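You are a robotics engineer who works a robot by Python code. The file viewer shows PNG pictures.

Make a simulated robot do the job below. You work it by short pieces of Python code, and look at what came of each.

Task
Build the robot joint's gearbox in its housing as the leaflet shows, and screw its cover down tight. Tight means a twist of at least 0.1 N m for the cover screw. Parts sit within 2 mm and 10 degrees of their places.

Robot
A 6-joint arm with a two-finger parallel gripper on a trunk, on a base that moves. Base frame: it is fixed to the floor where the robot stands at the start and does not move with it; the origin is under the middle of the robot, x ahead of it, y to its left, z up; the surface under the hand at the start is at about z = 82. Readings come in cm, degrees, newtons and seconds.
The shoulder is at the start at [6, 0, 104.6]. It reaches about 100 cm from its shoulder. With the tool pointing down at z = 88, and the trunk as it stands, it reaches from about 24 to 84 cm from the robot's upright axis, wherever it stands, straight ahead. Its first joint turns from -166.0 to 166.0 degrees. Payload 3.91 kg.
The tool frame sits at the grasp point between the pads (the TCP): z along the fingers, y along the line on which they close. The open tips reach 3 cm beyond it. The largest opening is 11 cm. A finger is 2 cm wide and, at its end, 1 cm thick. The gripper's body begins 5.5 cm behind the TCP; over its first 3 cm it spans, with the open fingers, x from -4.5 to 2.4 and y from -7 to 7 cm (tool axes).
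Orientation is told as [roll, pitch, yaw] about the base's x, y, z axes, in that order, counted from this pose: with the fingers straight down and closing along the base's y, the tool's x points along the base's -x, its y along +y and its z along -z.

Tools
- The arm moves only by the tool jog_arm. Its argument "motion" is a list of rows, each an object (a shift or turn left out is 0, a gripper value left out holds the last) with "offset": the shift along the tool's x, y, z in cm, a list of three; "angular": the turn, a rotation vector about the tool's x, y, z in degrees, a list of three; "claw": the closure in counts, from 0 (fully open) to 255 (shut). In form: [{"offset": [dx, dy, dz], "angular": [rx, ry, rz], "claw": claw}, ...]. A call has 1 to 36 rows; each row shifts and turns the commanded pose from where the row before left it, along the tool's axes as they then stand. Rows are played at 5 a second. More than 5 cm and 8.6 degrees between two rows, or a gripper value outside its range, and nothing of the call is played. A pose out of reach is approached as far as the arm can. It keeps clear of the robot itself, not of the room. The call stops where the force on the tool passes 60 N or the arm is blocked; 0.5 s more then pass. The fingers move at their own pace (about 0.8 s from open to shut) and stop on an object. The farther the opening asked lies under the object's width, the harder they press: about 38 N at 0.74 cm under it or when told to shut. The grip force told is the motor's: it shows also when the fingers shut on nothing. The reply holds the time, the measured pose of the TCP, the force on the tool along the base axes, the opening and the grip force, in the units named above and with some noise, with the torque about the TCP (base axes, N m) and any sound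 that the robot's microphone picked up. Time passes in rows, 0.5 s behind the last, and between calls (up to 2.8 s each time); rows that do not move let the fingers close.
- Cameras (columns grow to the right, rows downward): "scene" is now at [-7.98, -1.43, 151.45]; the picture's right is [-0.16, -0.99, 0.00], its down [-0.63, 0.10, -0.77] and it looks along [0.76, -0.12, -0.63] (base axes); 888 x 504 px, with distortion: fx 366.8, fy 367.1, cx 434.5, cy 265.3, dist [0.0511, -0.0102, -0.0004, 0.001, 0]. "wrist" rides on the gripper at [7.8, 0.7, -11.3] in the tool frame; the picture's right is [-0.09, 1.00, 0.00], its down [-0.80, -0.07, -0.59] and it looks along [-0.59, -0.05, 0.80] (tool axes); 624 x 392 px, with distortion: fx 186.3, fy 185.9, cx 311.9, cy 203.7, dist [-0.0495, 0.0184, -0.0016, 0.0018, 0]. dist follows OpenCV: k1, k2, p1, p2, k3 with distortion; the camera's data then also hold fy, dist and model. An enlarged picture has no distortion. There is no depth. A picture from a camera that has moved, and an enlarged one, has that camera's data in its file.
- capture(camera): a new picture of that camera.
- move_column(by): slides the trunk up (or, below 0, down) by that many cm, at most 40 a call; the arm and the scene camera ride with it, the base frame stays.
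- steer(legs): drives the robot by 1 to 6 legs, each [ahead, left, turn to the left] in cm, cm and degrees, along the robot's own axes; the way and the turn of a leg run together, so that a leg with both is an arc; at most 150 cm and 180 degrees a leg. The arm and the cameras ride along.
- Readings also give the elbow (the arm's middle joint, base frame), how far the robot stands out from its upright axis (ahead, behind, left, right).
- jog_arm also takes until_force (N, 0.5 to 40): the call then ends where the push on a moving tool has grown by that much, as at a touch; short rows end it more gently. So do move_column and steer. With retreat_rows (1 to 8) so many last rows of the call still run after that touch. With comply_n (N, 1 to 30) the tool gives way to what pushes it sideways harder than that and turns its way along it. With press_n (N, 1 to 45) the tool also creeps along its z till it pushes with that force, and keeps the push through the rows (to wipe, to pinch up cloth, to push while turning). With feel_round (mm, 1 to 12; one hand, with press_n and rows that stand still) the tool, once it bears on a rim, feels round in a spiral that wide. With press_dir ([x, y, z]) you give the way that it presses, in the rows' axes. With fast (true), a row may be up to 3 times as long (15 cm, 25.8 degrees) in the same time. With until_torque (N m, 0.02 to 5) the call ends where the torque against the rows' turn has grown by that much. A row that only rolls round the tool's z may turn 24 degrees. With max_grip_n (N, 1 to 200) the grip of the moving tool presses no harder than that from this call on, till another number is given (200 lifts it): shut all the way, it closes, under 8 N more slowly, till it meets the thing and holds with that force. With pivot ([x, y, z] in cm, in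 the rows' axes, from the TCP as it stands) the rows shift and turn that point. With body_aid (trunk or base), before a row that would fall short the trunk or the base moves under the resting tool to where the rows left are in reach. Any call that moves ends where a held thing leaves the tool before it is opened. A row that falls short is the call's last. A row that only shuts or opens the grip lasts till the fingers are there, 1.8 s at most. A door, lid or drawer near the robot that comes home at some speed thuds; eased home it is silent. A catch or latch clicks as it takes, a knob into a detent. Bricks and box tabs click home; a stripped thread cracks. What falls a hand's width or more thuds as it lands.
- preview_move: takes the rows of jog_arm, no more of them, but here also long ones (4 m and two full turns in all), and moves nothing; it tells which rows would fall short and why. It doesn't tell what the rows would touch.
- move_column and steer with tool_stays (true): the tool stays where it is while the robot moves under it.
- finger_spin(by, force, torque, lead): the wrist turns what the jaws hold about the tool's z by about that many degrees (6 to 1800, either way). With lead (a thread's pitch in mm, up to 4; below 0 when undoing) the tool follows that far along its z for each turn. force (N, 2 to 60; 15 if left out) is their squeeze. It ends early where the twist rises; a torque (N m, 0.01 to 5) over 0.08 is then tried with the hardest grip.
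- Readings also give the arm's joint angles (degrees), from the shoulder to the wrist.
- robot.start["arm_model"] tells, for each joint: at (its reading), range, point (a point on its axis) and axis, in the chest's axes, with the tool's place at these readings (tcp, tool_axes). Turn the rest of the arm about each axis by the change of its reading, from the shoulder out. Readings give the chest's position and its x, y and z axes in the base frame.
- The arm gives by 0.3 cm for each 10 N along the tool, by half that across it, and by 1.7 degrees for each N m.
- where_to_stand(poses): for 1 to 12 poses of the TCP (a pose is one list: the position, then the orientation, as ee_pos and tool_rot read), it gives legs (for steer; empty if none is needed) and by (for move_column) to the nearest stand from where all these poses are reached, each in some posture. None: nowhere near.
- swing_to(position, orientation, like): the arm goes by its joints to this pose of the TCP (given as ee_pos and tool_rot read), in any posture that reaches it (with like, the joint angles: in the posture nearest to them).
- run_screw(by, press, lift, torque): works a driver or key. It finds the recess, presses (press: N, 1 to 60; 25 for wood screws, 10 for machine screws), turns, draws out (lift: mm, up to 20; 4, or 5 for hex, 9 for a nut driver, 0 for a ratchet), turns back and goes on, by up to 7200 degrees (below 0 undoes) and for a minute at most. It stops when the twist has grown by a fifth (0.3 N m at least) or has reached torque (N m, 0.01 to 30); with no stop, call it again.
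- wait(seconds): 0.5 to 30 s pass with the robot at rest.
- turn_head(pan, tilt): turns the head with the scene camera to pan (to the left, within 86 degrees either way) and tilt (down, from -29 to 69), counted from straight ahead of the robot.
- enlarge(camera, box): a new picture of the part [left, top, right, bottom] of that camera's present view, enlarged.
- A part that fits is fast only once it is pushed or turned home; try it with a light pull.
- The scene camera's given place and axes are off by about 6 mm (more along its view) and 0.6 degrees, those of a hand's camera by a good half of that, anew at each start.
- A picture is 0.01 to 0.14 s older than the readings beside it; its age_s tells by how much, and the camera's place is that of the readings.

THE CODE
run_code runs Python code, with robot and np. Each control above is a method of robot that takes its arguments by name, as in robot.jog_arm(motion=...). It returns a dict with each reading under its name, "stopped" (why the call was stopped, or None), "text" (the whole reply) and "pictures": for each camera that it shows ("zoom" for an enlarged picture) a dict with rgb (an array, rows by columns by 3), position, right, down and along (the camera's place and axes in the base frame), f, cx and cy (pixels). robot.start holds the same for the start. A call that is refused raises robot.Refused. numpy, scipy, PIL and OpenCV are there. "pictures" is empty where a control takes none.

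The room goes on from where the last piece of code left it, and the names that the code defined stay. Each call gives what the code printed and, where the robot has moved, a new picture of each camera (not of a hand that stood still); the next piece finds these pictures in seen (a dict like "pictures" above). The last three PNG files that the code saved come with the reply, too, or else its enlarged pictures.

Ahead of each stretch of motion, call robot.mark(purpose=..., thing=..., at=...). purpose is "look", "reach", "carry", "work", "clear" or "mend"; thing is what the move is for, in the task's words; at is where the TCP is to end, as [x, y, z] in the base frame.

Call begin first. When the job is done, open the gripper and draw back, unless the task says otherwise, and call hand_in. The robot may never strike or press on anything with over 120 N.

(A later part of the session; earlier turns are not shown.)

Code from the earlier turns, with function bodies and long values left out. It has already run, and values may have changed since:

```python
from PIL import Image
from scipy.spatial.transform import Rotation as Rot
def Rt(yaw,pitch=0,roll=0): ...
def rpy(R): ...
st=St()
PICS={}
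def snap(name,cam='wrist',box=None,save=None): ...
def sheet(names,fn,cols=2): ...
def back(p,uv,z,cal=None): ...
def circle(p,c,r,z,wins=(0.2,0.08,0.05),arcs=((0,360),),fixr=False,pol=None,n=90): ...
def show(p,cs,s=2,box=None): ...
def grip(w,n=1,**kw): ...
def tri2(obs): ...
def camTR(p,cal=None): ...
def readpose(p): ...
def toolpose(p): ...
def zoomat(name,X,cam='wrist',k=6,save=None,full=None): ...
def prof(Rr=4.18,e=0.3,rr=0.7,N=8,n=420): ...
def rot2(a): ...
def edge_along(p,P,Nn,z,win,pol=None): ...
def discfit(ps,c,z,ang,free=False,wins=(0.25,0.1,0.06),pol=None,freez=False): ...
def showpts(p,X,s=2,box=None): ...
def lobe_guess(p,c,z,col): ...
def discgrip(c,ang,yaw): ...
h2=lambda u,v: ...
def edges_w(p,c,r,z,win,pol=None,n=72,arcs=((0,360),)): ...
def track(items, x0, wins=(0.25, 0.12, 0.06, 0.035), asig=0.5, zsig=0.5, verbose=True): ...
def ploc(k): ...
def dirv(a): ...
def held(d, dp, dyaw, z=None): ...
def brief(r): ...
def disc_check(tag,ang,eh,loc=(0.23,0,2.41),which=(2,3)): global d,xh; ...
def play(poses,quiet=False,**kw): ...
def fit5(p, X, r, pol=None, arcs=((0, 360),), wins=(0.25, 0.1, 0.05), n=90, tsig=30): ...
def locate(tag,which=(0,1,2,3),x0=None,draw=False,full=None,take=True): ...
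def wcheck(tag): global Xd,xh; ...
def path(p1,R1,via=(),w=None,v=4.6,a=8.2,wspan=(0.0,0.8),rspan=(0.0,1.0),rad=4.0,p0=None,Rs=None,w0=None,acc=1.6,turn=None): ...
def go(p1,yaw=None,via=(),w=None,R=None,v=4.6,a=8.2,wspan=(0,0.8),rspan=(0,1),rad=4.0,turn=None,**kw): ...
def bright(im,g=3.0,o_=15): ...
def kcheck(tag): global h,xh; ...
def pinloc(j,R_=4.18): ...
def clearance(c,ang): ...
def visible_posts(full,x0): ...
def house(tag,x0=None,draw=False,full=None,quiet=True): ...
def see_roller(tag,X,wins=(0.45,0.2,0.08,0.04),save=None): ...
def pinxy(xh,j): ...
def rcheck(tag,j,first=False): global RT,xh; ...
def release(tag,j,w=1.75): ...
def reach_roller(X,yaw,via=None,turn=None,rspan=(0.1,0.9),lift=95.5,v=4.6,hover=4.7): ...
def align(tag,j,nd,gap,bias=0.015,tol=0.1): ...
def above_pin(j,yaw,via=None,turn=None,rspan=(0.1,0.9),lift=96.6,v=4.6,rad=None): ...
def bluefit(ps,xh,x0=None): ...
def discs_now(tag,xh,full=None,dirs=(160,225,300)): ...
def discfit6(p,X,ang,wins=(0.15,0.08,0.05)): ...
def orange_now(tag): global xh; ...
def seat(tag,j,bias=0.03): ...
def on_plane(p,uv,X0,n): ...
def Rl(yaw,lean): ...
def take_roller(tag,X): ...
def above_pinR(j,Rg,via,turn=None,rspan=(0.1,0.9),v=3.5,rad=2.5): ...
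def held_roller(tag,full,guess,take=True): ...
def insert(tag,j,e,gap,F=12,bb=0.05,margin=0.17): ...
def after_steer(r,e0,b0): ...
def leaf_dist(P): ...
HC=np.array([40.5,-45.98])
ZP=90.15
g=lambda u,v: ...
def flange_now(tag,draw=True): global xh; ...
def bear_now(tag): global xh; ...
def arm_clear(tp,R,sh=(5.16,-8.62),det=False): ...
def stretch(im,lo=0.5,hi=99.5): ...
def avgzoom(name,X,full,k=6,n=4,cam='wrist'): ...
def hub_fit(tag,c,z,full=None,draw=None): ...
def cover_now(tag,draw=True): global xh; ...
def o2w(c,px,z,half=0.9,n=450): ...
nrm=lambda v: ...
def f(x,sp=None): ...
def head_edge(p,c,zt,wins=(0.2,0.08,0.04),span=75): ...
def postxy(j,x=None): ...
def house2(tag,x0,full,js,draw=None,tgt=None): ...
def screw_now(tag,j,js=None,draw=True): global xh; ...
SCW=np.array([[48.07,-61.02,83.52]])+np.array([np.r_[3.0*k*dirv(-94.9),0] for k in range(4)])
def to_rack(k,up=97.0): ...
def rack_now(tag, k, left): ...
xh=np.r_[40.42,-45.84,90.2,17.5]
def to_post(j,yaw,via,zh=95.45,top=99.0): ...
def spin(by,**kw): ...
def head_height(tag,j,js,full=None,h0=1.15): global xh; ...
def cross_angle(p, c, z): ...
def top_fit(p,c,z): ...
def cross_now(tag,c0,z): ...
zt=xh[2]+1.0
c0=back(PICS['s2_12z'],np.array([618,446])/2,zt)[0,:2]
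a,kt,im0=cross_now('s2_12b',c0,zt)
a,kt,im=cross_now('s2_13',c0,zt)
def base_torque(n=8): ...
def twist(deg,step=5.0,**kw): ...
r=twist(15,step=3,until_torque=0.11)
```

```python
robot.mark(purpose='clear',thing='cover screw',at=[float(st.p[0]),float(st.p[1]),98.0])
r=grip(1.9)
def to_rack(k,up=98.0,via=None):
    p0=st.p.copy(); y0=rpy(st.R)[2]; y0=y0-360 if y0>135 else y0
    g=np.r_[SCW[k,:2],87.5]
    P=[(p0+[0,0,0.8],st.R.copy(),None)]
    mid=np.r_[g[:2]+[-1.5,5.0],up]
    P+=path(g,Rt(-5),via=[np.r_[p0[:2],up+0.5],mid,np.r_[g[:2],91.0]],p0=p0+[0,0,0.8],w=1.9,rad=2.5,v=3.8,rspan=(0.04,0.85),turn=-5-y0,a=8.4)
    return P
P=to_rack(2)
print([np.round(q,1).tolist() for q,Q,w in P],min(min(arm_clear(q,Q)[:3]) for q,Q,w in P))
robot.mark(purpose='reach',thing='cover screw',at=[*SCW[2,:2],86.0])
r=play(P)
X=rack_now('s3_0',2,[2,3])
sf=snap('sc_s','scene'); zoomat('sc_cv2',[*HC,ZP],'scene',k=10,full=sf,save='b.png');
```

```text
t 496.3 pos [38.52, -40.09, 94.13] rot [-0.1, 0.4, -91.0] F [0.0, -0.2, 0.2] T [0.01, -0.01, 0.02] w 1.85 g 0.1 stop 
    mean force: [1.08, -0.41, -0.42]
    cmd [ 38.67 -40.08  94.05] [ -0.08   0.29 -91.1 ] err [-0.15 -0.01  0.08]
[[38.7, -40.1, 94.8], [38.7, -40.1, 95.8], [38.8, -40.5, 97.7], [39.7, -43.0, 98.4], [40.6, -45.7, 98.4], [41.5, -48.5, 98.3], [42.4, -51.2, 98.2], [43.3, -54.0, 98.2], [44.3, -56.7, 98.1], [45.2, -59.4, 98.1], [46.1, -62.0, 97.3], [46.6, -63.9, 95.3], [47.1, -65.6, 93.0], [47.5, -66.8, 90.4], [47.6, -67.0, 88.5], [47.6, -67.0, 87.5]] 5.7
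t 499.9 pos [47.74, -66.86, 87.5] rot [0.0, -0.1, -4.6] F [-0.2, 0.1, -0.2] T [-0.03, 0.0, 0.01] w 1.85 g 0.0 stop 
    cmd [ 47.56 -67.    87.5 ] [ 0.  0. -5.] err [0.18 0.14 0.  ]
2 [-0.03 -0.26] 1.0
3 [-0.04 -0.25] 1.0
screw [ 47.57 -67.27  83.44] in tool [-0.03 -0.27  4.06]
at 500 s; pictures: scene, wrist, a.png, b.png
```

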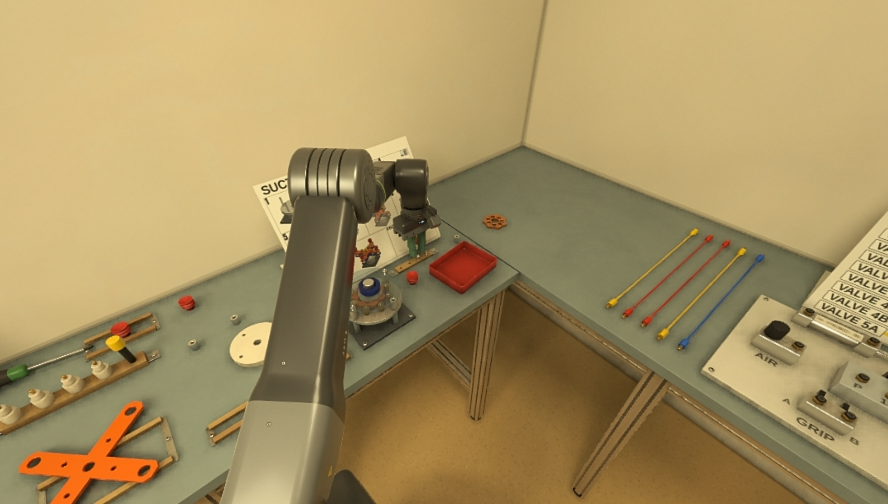

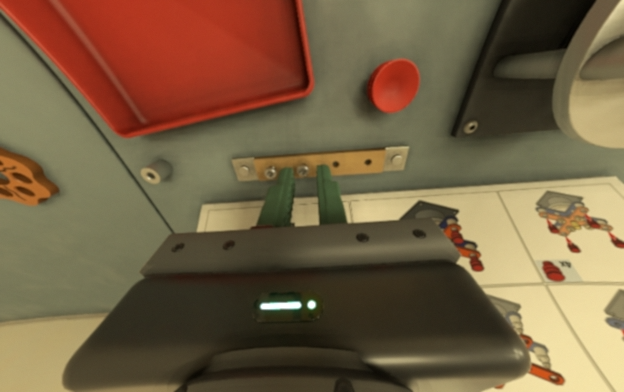

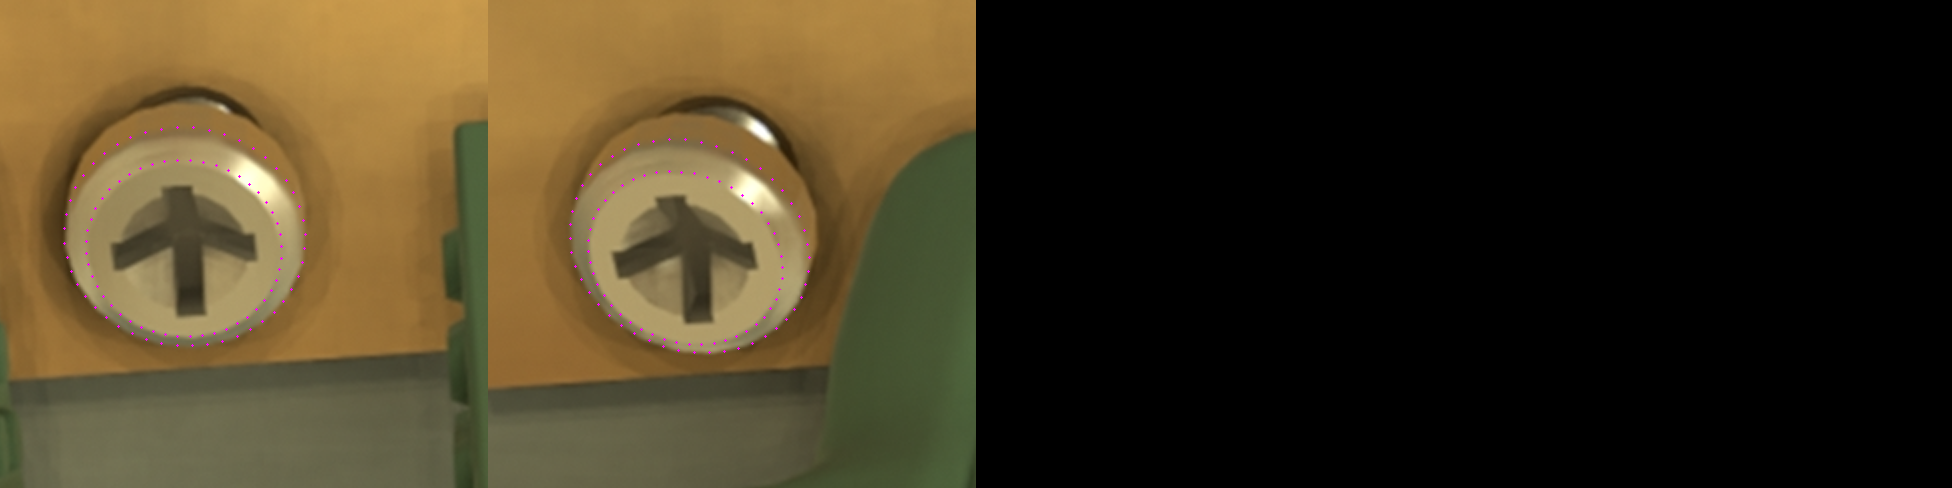

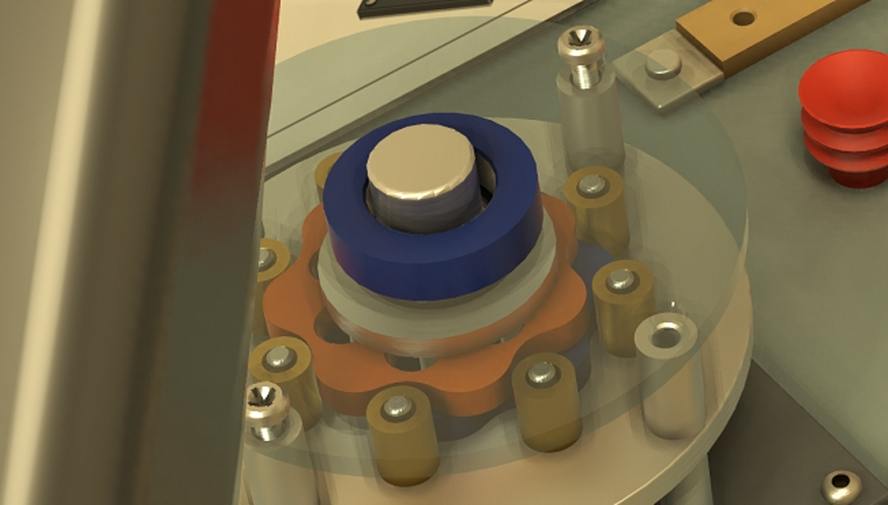

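```python
p0=st.p.copy()
r=go([X[0]-0.01,p0[1]-0.2,X[2]+0.02+2.6],via=[[X[0]-0.01,p0[1]-0.2,p0[2]-0.6]],rad=0.3,v=0.7,until_force=4)
SCW[:,1]-=0.2
X=rack_now('s3_1',2,[2,3])
```

```text
t 500.9 pos [47.74, -67.22, 86.18] rot [0.0, -0.1, -4.6] F [0.4, 0.3, -0.1] T [0.01, 0.03, 0.03] w 1.85 g 0.0 stop 
    cmd [ 47.56 -67.2   86.06] [ 0.  0. -5.] err [ 0.18 -0.02  0.12]
2 [-0.03 -0.03] 1.0
3 [-0.06 -0.03] 0.87
screw [ 47.54 -67.24  83.49] in tool [ 0.01 -0.04  2.57]
at 501 s; pictures: scene, wrist, a.png
```

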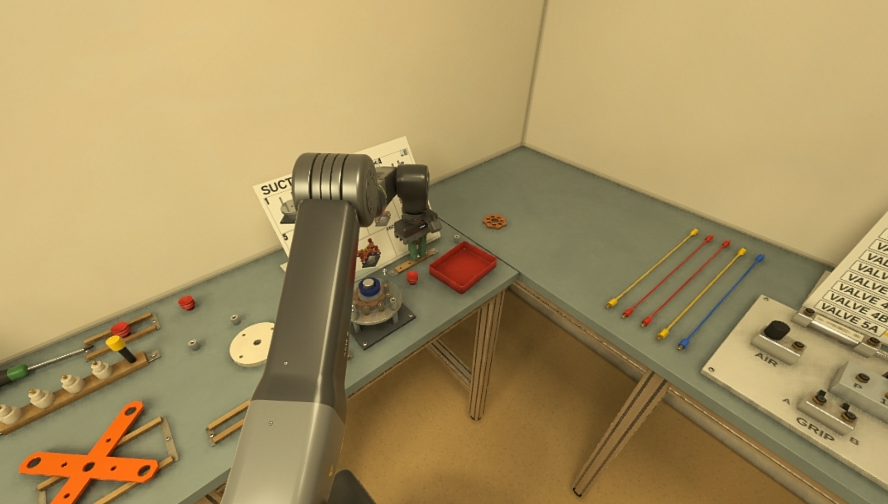

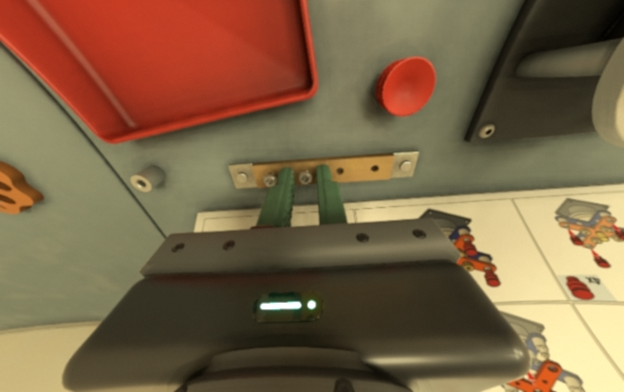

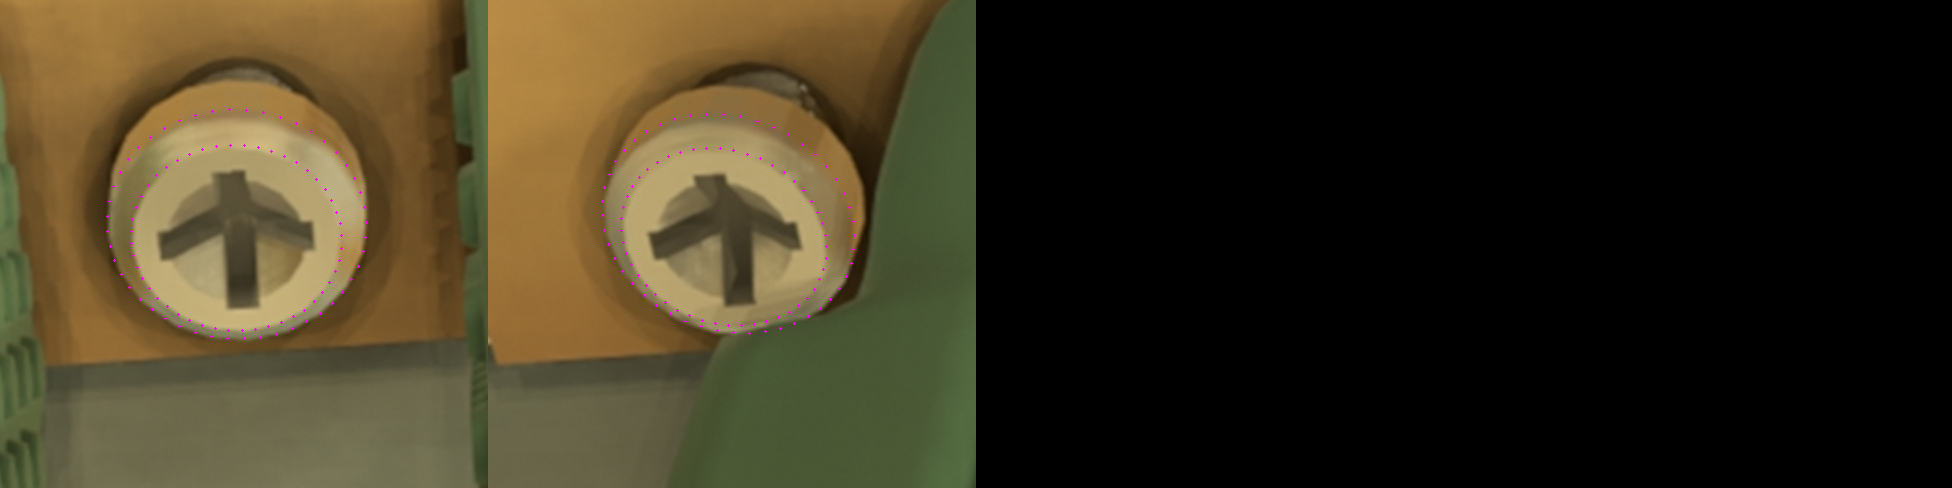

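```python
r=grip(0.0,max_grip_n=20)
full=snap('s3_2'); Xs=st.p+st.R@np.array([-0.04,-0.02,2.68])
pz=avgzoom('s3_2z',Xs,full,k=12,n=2); kt=circle(pz,Xs,0.435,Xs[2],wins=(0.12,0.06,0.04),fixr=True)
SWt=st.R.T@(np.r_[kt['c'],Xs[2]]-st.p); print(SWt,kt['inl'])
p3=avgzoom('s3_2_3',SCW[3],full,k=10,n=2); kk=head_edge(p3,SCW[3,:2],Xs[2],wins=(0.3,0.12,0.05,0.04),span=60); print('pitch at this height',np.linalg.norm(kk['c']-kt['c']))
show(pz,[kt],1).save('c.png')
xh=np.r_[40.45,-46.02,90.25,17.5]
if 0.9<r['width']<1.15:
    P=to_post(2,-60,[[44.0,-61.0,98.2]],top=98.2)
    print([np.round(q,1).tolist() for q,Q,w in P],min(min(arm_clear(q,Q)[:3]) for q,Q,w in P))
    r=play(P)
    def house2(tag,x0,full,js,draw=None,tgt=None):
        items=[]; o_,_=camTR(full)
        for j in js:
            c=postxy(j,x0); p=zoomat(tag+'_P%d'%j,np.r_[c,x0[2]],full=full,k=7); d=o_[:2]-c; az=np.degrees(np.arctan2(d[1],d[0]))
            if j==tgt: items+=[(p,ploc(j),0,0.702,(-1,-1,-1),((az-70,az+70),))]
            elif j in FILLED: items+=[(p,ploc(j),0,0.702,(-1,-1,-1),((az-80,az+80),))]
            else: items+=[(p,ploc(j),0,0.702,(-1,-1,-1))]
        x=track(items,x0,(0.45,0.3,0.15),verbose=False); x=track(items,x,(0.15,0.06,0.035))
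        if draw: sheet([show(it[0],[(*(x[:2]+rot2(x[3])@it[1]),x[2],rr_) for rr_ in (0.702,)],2,(190,70,434,314)) for it in items],draw,4)
        return x
    FILLED={1,3}
    e=screw_now('s3_3',2,js=(0,1))
```

```text
t 502.3 pos [47.73, -67.24, 86.16] rot [0.0, -0.1, -4.6] F [0.0, -0.3, -0.7] T [-0.05, 0.02, 0.01] w 0.99 g 19.9 stop 
    mean force: [0.07, -0.18, 0.12]
    cmd [ 47.56 -67.2   86.06] [ 0.  0. -5.] err [ 0.17 -0.04  0.1 ]
[-0.06 -0.03  2.68] 0.8111111111111111
pitch at this height 3.0285467710065284
[[47.6, -67.2, 86.6], [47.6, -67.2, 87.7], [47.6, -67.2, 89.8], [47.2, -66.7, 93.0], [46.1, -64.6, 95.2], [44.7, -62.3, 97.1], [43.0, -59.7, 98.2], [41.1, -57.0, 98.2], [39.2, -54.4, 98.2], [37.3, -51.7, 98.2], [35.4, -49.1, 98.1], [34.5, -48.0, 96.5], [34.5, -47.9, 95.4]] 5.2
t 505.4 pos [34.62, -47.85, 95.6] rot [0.1, 0.0, -59.6] F [-0.7, 0.5, -0.1] T [0.03, -0.03, 0.02] w 0.99 g 19.7 stop 
    cmd [ 34.5  -47.9   95.45] [  0.   0. -60.] err [0.12 0.05 0.15]
 fit [40.556, -46.169, 90.131, 17.174] inl [0.44, 0.97, 1.0]
post minus screw [ 0.09 -0.05] post minus axis [ 0.1  -0.12] head top over posts 2.639 fingertips over cover 1.769
at 505 s; pictures: scene, wrist, c.png, a.png, b.png
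```

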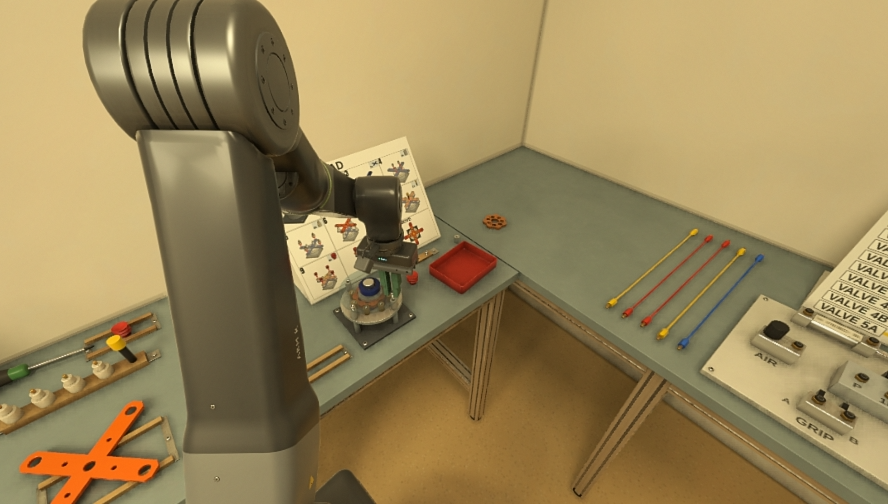

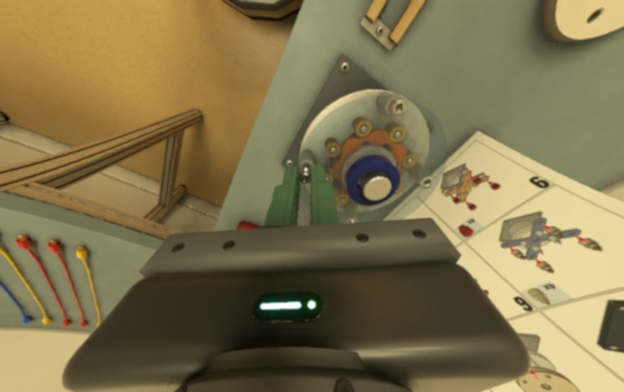

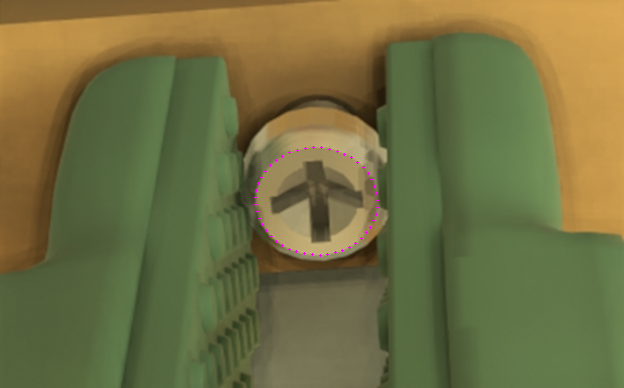

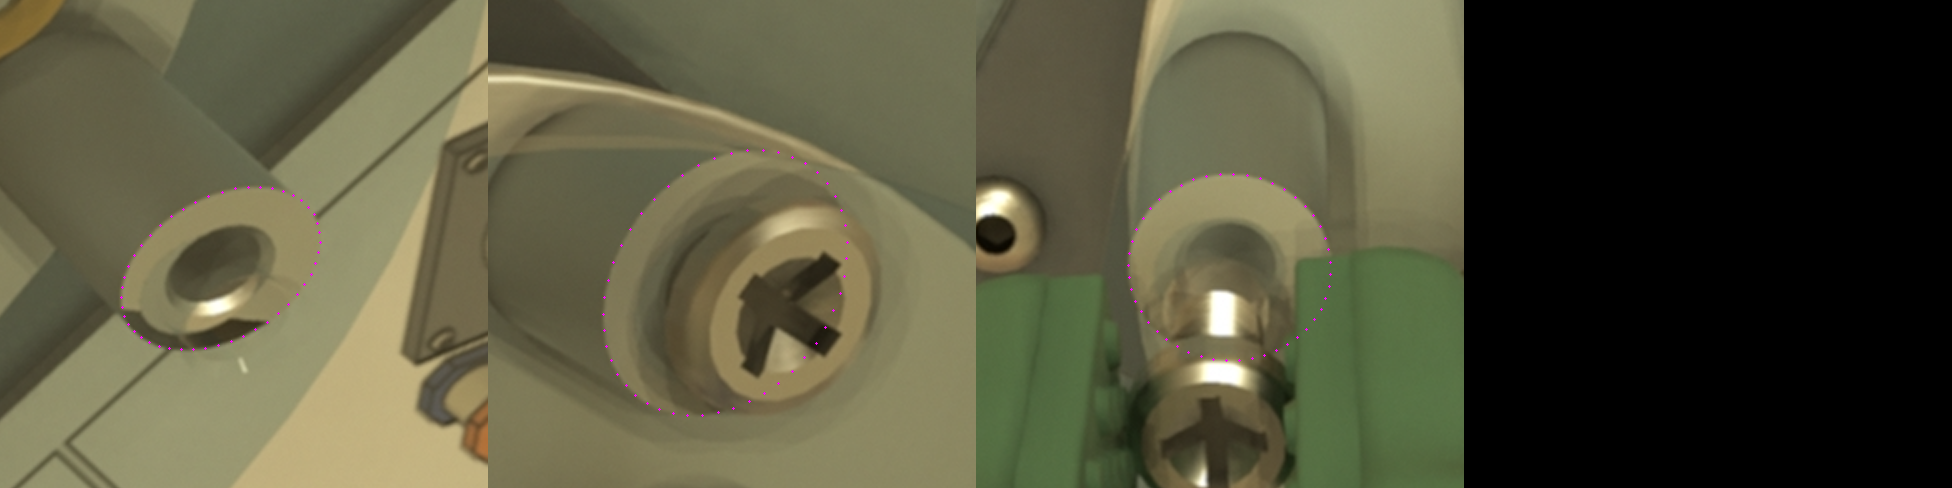

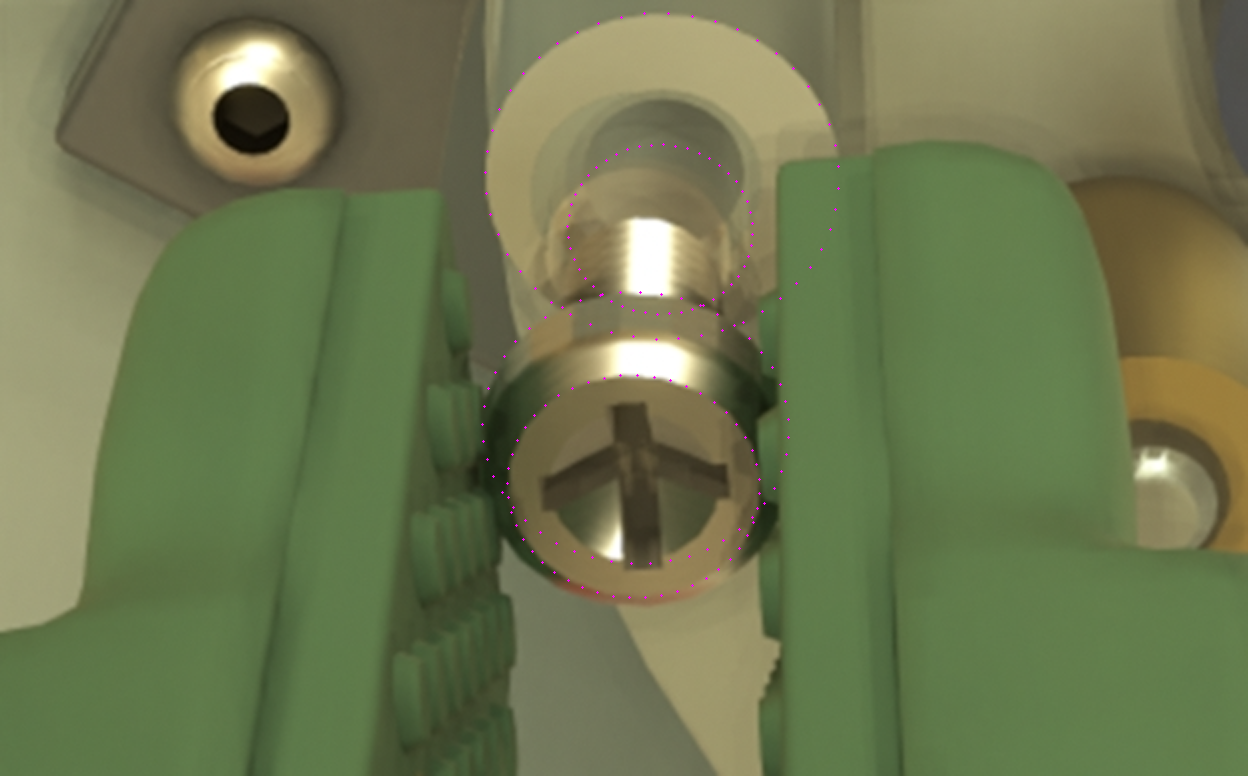

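```python
SWt=np.array([-0.005,-0.03,2.58])
r=go(st.p+[0.075,-0.105,-0.45],v=0.25,until_force=3)
e=screw_now('s3_4',2,js=(0,1))
print('aim error',e+[-0.025,-0.045])
```

```text
t 506.3 pos [34.73, -48.11, 95.04] rot [0.1, -0.1, -59.6] F [0.0, 0.2, -0.3] T [0.02, -0.01, -0.02] w 0.99 g 20.1 stop 
    cmd [ 34.57 -48.    95.  ] [  0.   0. -60.] err [ 0.16 -0.11  0.04]
 fit [40.484, -46.048, 90.234, 17.148] inl [0.47, 0.94, 1.0]
post minus screw [-0.03  0.13] post minus axis [-0.05  0.11] head top over posts 2.186 fingertips over cover 1.216
aim error [-0.05  0.09]
at 506 s; pictures: scene, wrist, a.png, b.png
```

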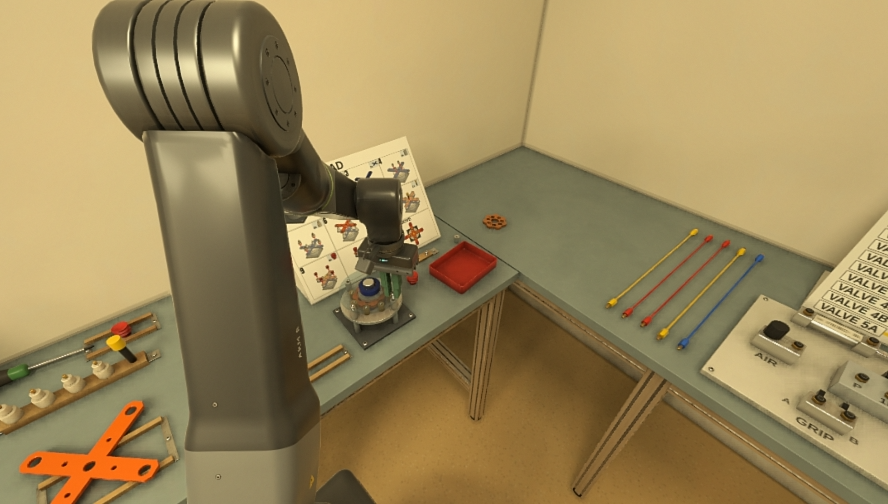

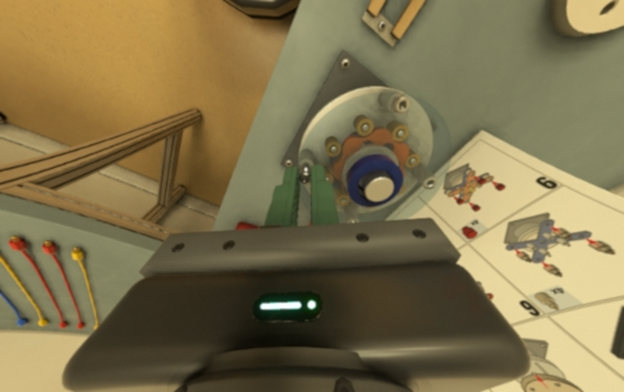

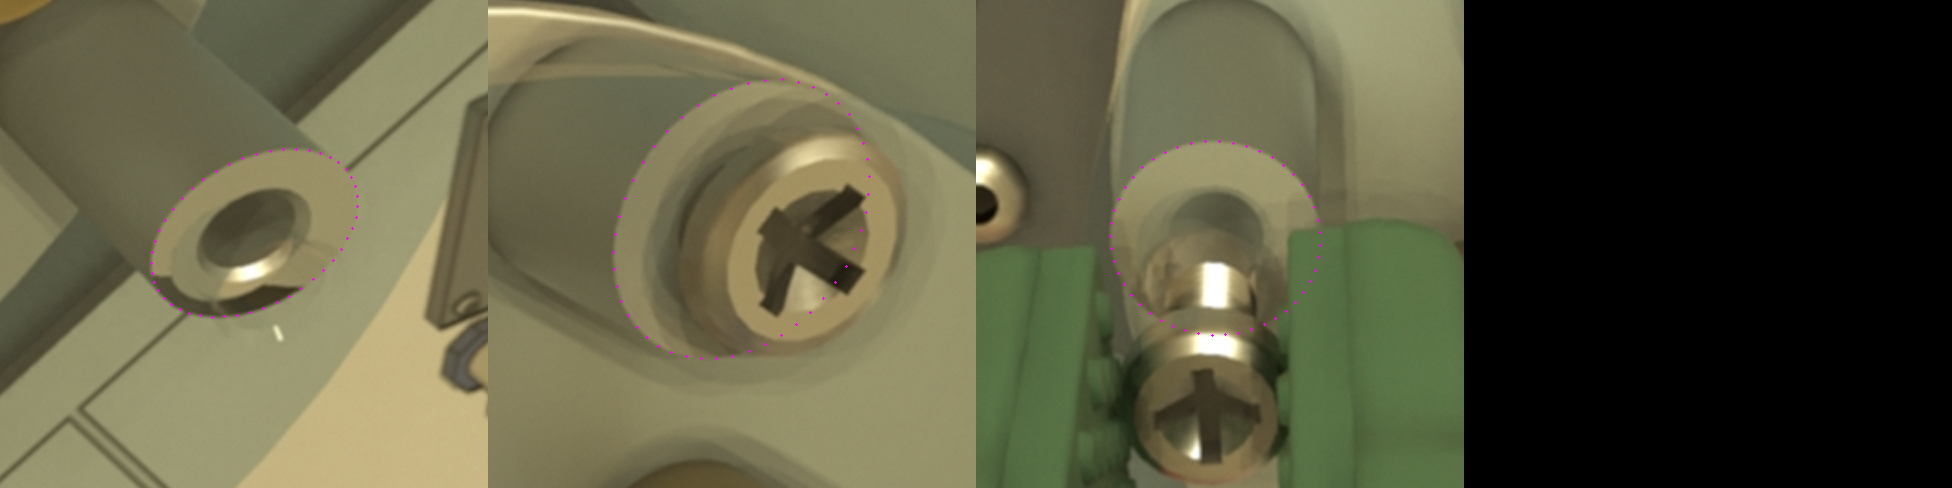

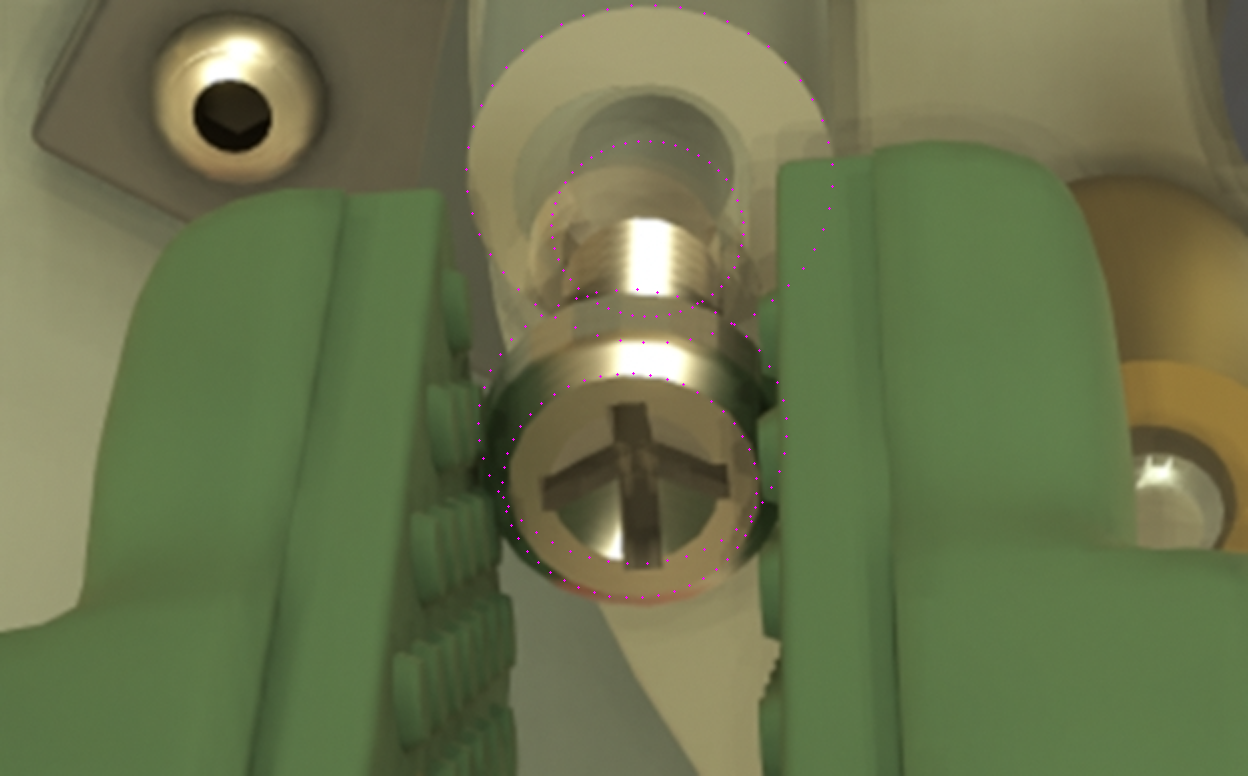

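```python
p0=st.p.copy()
r=go(p0+[-0.03,0.055,-1.0],via=[p0+[-0.03,0.055,-0.1]],rad=0.05,v=0.15,until_force=3)
e=screw_now('s3_5',2,js=(0,1))
sf=snap('sc_s','scene'); zoomat('sc_s1',[*postxy(2),91.0],'scene',k=25,full=sf,save='c.png');
```

```text
t 507.8 pos [34.57, -47.99, 94.58] rot [0.1, -0.1, -59.6] F [1.6, 0.7, -0.2] T [0.01, -0.02, 0.04] w 0.99 g 19.9 stop stopped in row 5: the force on the tool changed by as much as was asked; the commanded pose now lies on the row's line, as far along as the tool got
    cmd [ 34.54 -47.95  94.58] [  0.   0. -60.] err [ 0.03 -0.04  0.  ]
 fit [40.525, -46.121, 90.325, 17.148] inl [0.42, 0.94]
post minus screw [0.04 0.  ] post minus axis [ 0.02 -0.01] head top over posts 1.675 fingertips over cover 0.705
at 508 s; pictures: scene, wrist, a.png, b.png, c.png
```

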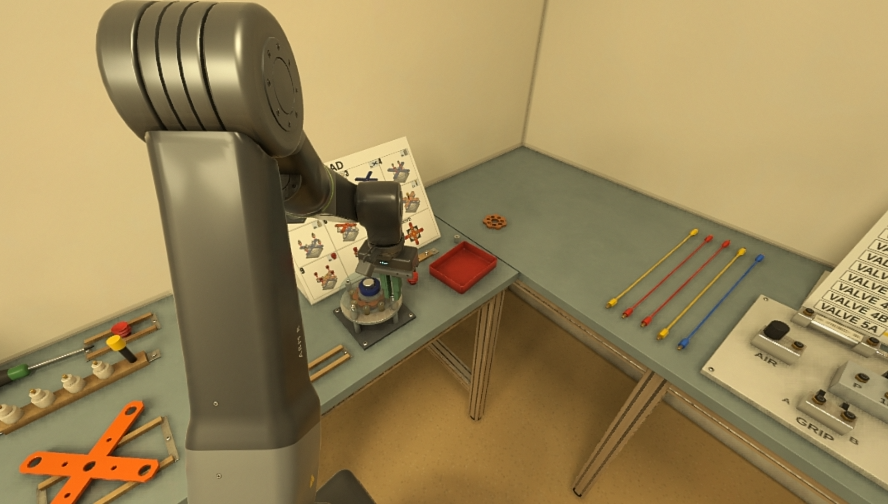

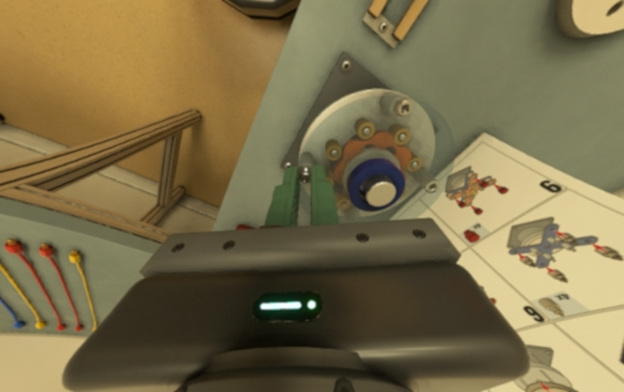

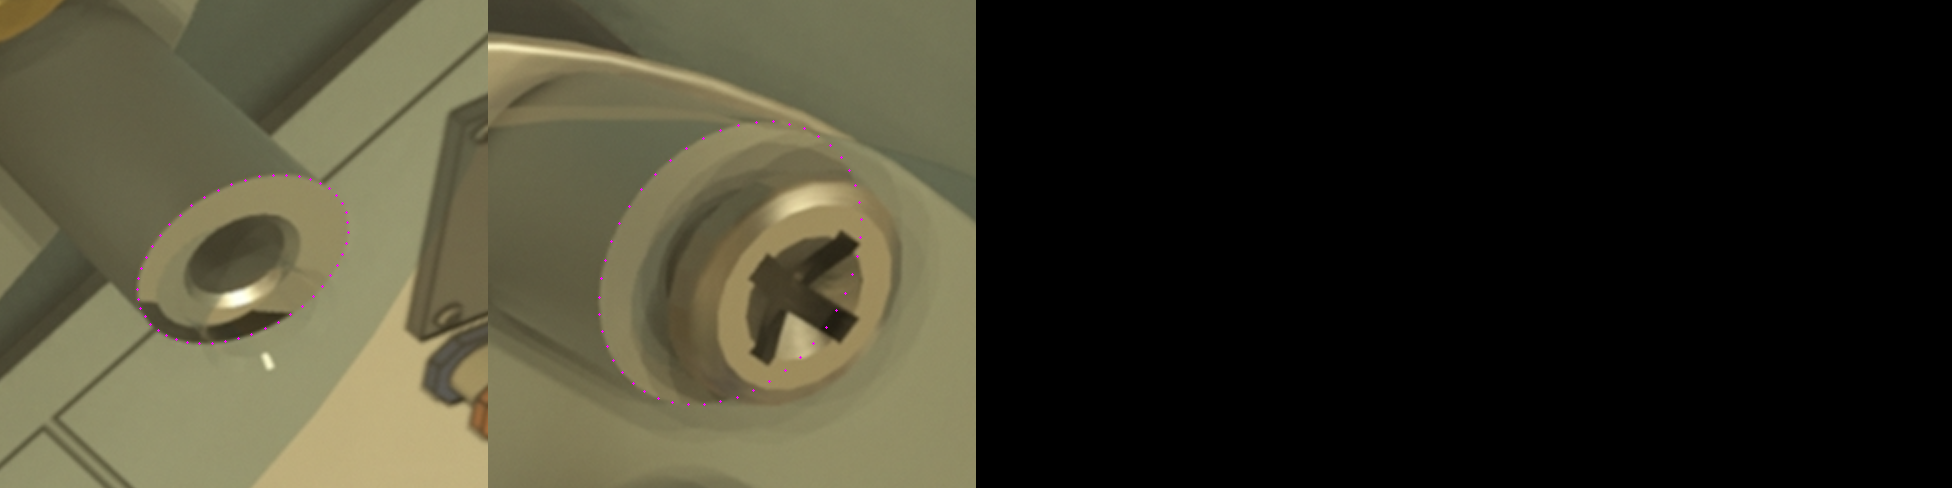

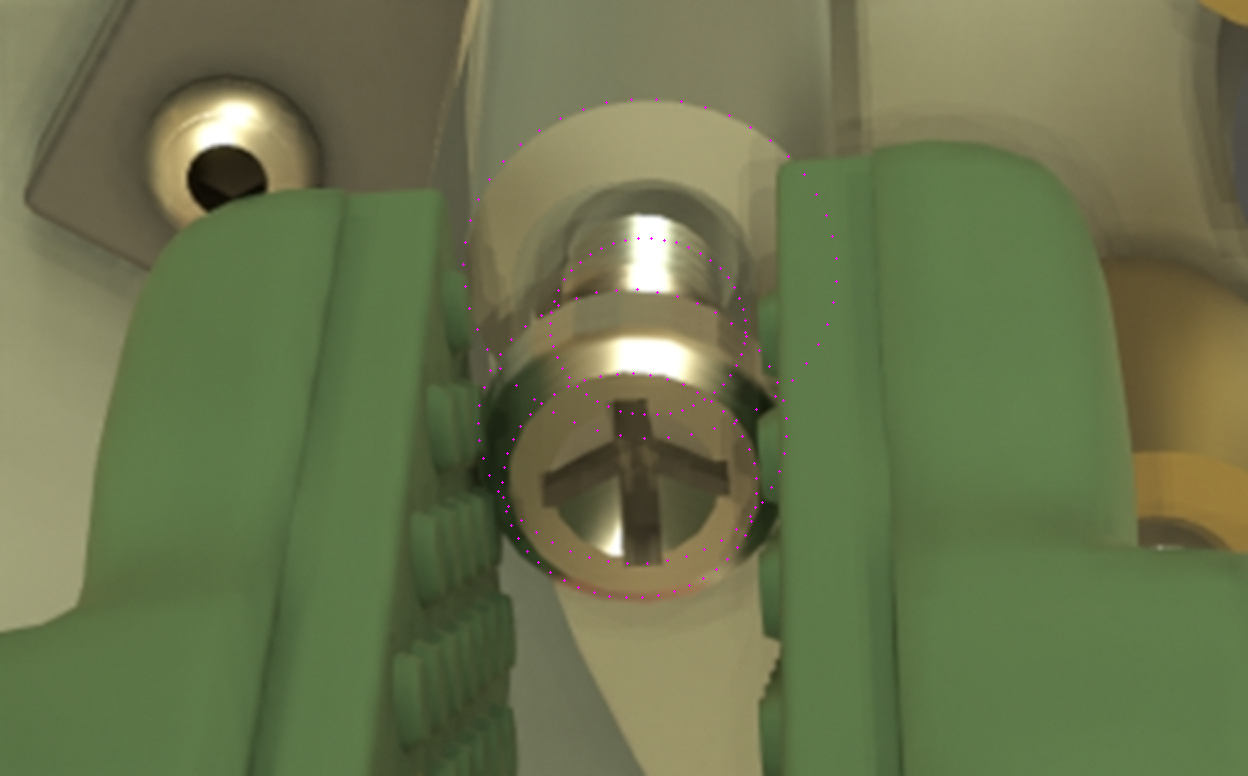

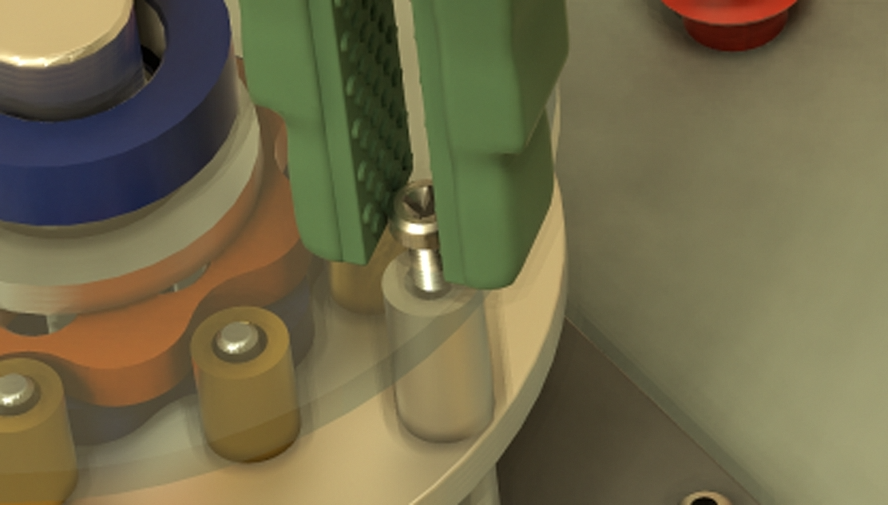

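```python
robot.mark(purpose='work',thing='cover screw',at=[float(st.p[0]),float(st.p[1]),float(st.p[2]-0.37)])
r=spin(1800,lead=0.7,force=18,torque=0.09)
full=snap('s3_6'); js=[j for j in visible_posts(full,xh) if j!=2]; print(js)
sf=snap('sc_s','scene'); zoomat('sc_s1',[*postxy(2),91.0],'scene',k=25,full=sf,save='c.png');
h=head_height('s3_6',2,js,full=full)
```

```text
t 574.6 pos [34.6, -47.96, 94.34] rot [-1.0, 0.8, 169.3] F [0.9, 0.2, 0.3] T [-0.02, -0.03, 0.0] w 1.72 g 0.0 stop 
    mean force: [0.09, 0.05, -0.03] | fingers rolled: 1210.0 | strokes: 8
   cmd [ 34.54 -47.95  94.34] err [ 0.06 -0.01 -0.  ]
[1, 3]
 fit [40.326, -46.218, 90.392, 17.276] inl [1.0, 0.59]
post seen minus model [0.04 0.17] | post minus axis [-0.14  0.05] | head top over post 1.14 | fingertips over cover 0.40
at 575 s; pictures: scene, wrist, c.png, a.png, b.png
```

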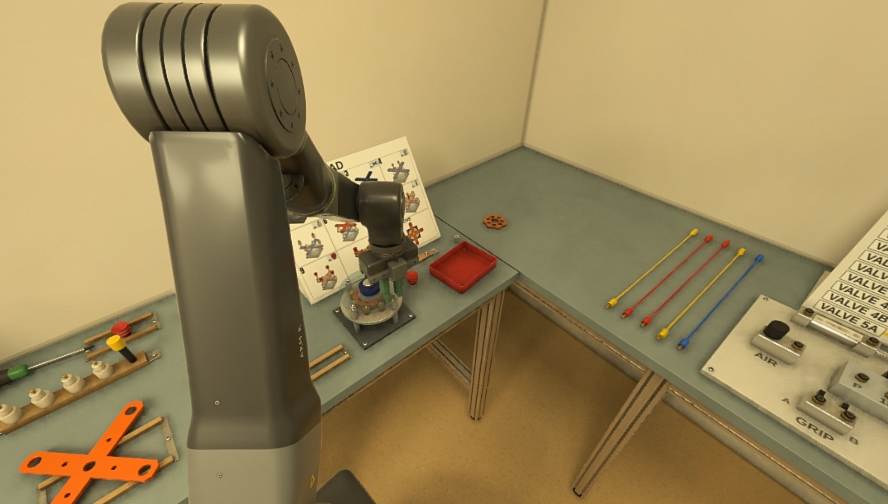

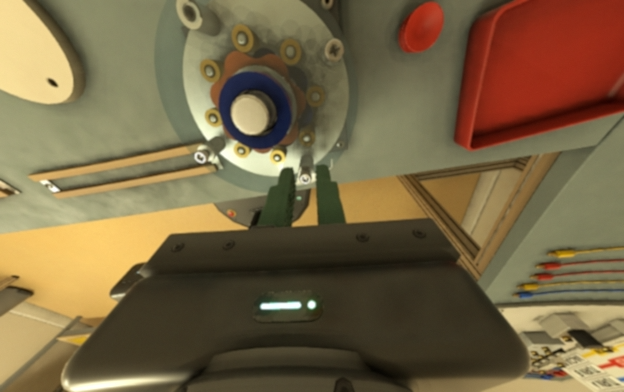

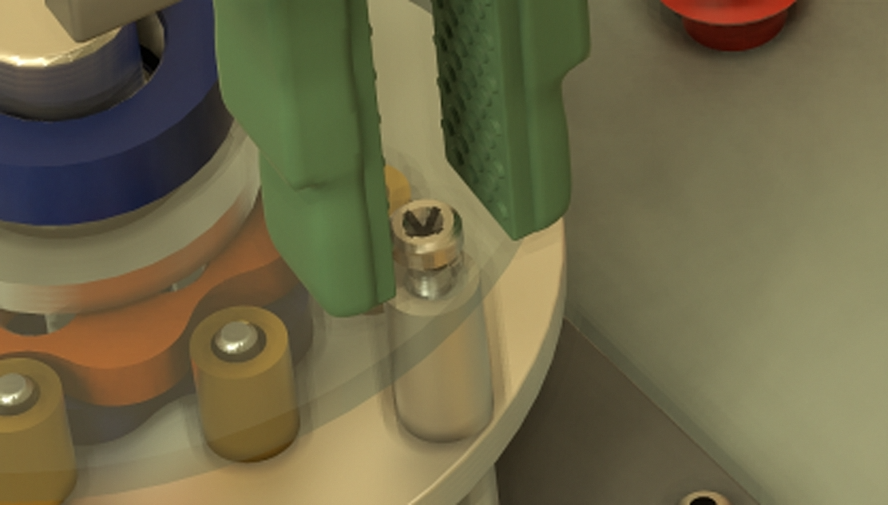

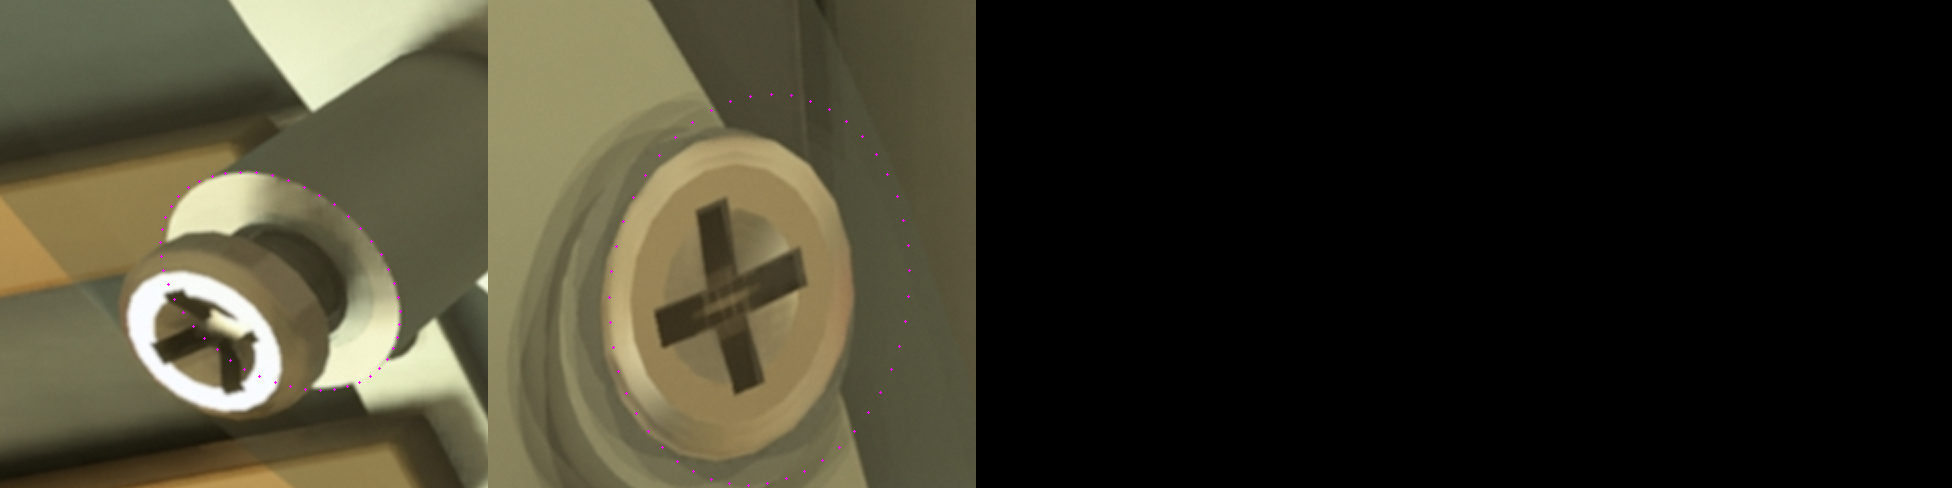

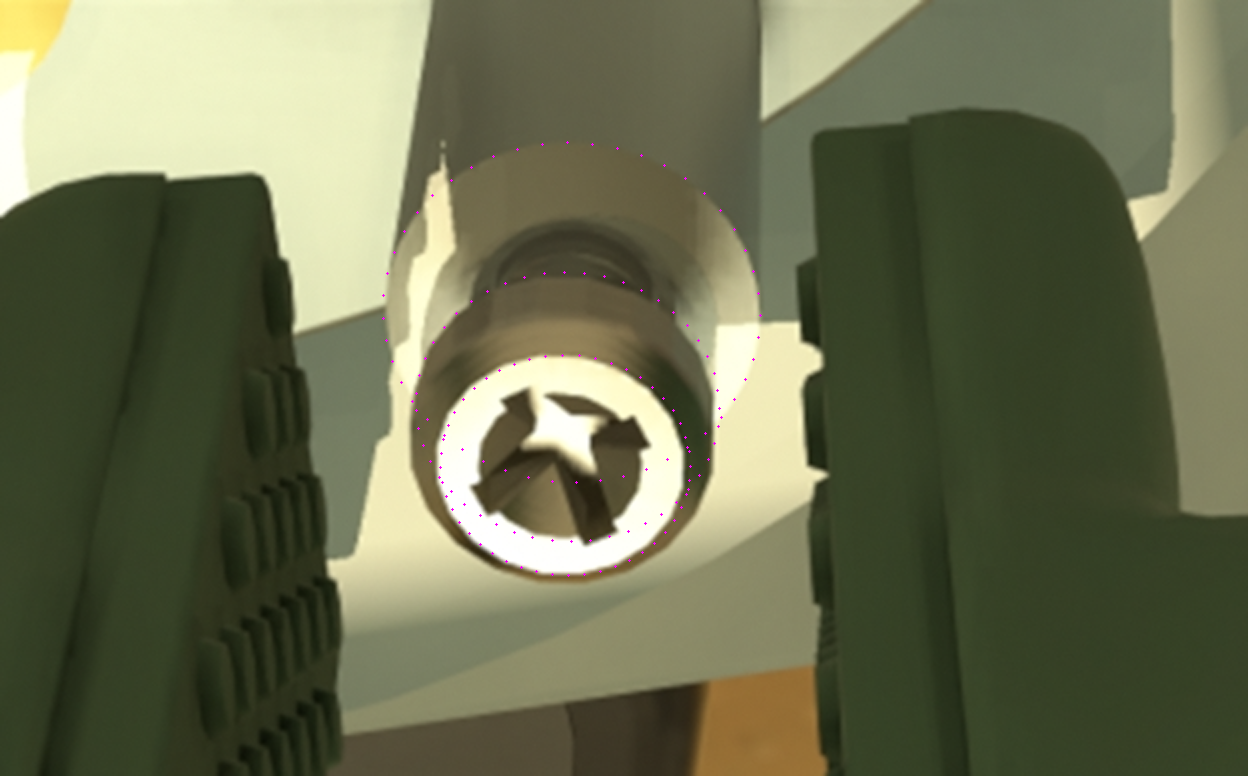

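```python
def replumb(dz=0.0,w=None,frac=0.85):
    rr=st.r['tool_rot']; st.R=Rt(rr[2],rr[1]*frac,rr[0]*frac)
    piv=st.p+st.R@np.array([0,0,2.9]); Rn=Rt(rr[2]); q=piv-Rn@np.array([0,0,2.9])+[0,0,dz]
    return play([(q,Rn,w)])
r=replumb()
r=spin(900,lead=0.6,force=18,torque=0.09)
full=snap('s3_7'); c=postxy(2)
pz=avgzoom('s3_7z',st.p+st.R@np.array([0,0,3.2]),full,k=12,n=2); Image.fromarray(pz['rgb']).resize((1248,776),Image.BICUBIC).save('b.png')
sf=snap('sc_s','scene'); zoomat('sc_s1',[34.55,-47.9,91.0],'scene',k=25,full=sf,save='c.png');
```

```text
t 575.2 pos [34.63, -47.93, 94.33] rot [-0.3, 0.0, 169.3] F [0.0, -0.2, -0.3] T [-0.02, -0.02, -0.01] w 1.72 g 0.0 stop 
    cmd [ 34.59 -47.91  94.35] [  0.    0.  169.3] err [ 0.04 -0.02 -0.02]
t 632.0 pos [34.66, -47.89, 94.18] rot [-0.9, -0.3, 168.5] F [0.0, -0.3, 0.1] T [-0.01, -0.01, -0.04] w 1.6 g 0.1 stop 
    mean force: [0.47, -0.64, -0.11] | fingers rolled: 900.0 | strokes: 6
   cmd [ 34.59 -47.91  94.2 ] err [ 0.07  0.02 -0.02]
at 632 s; pictures: scene, wrist, b.png, c.png
```

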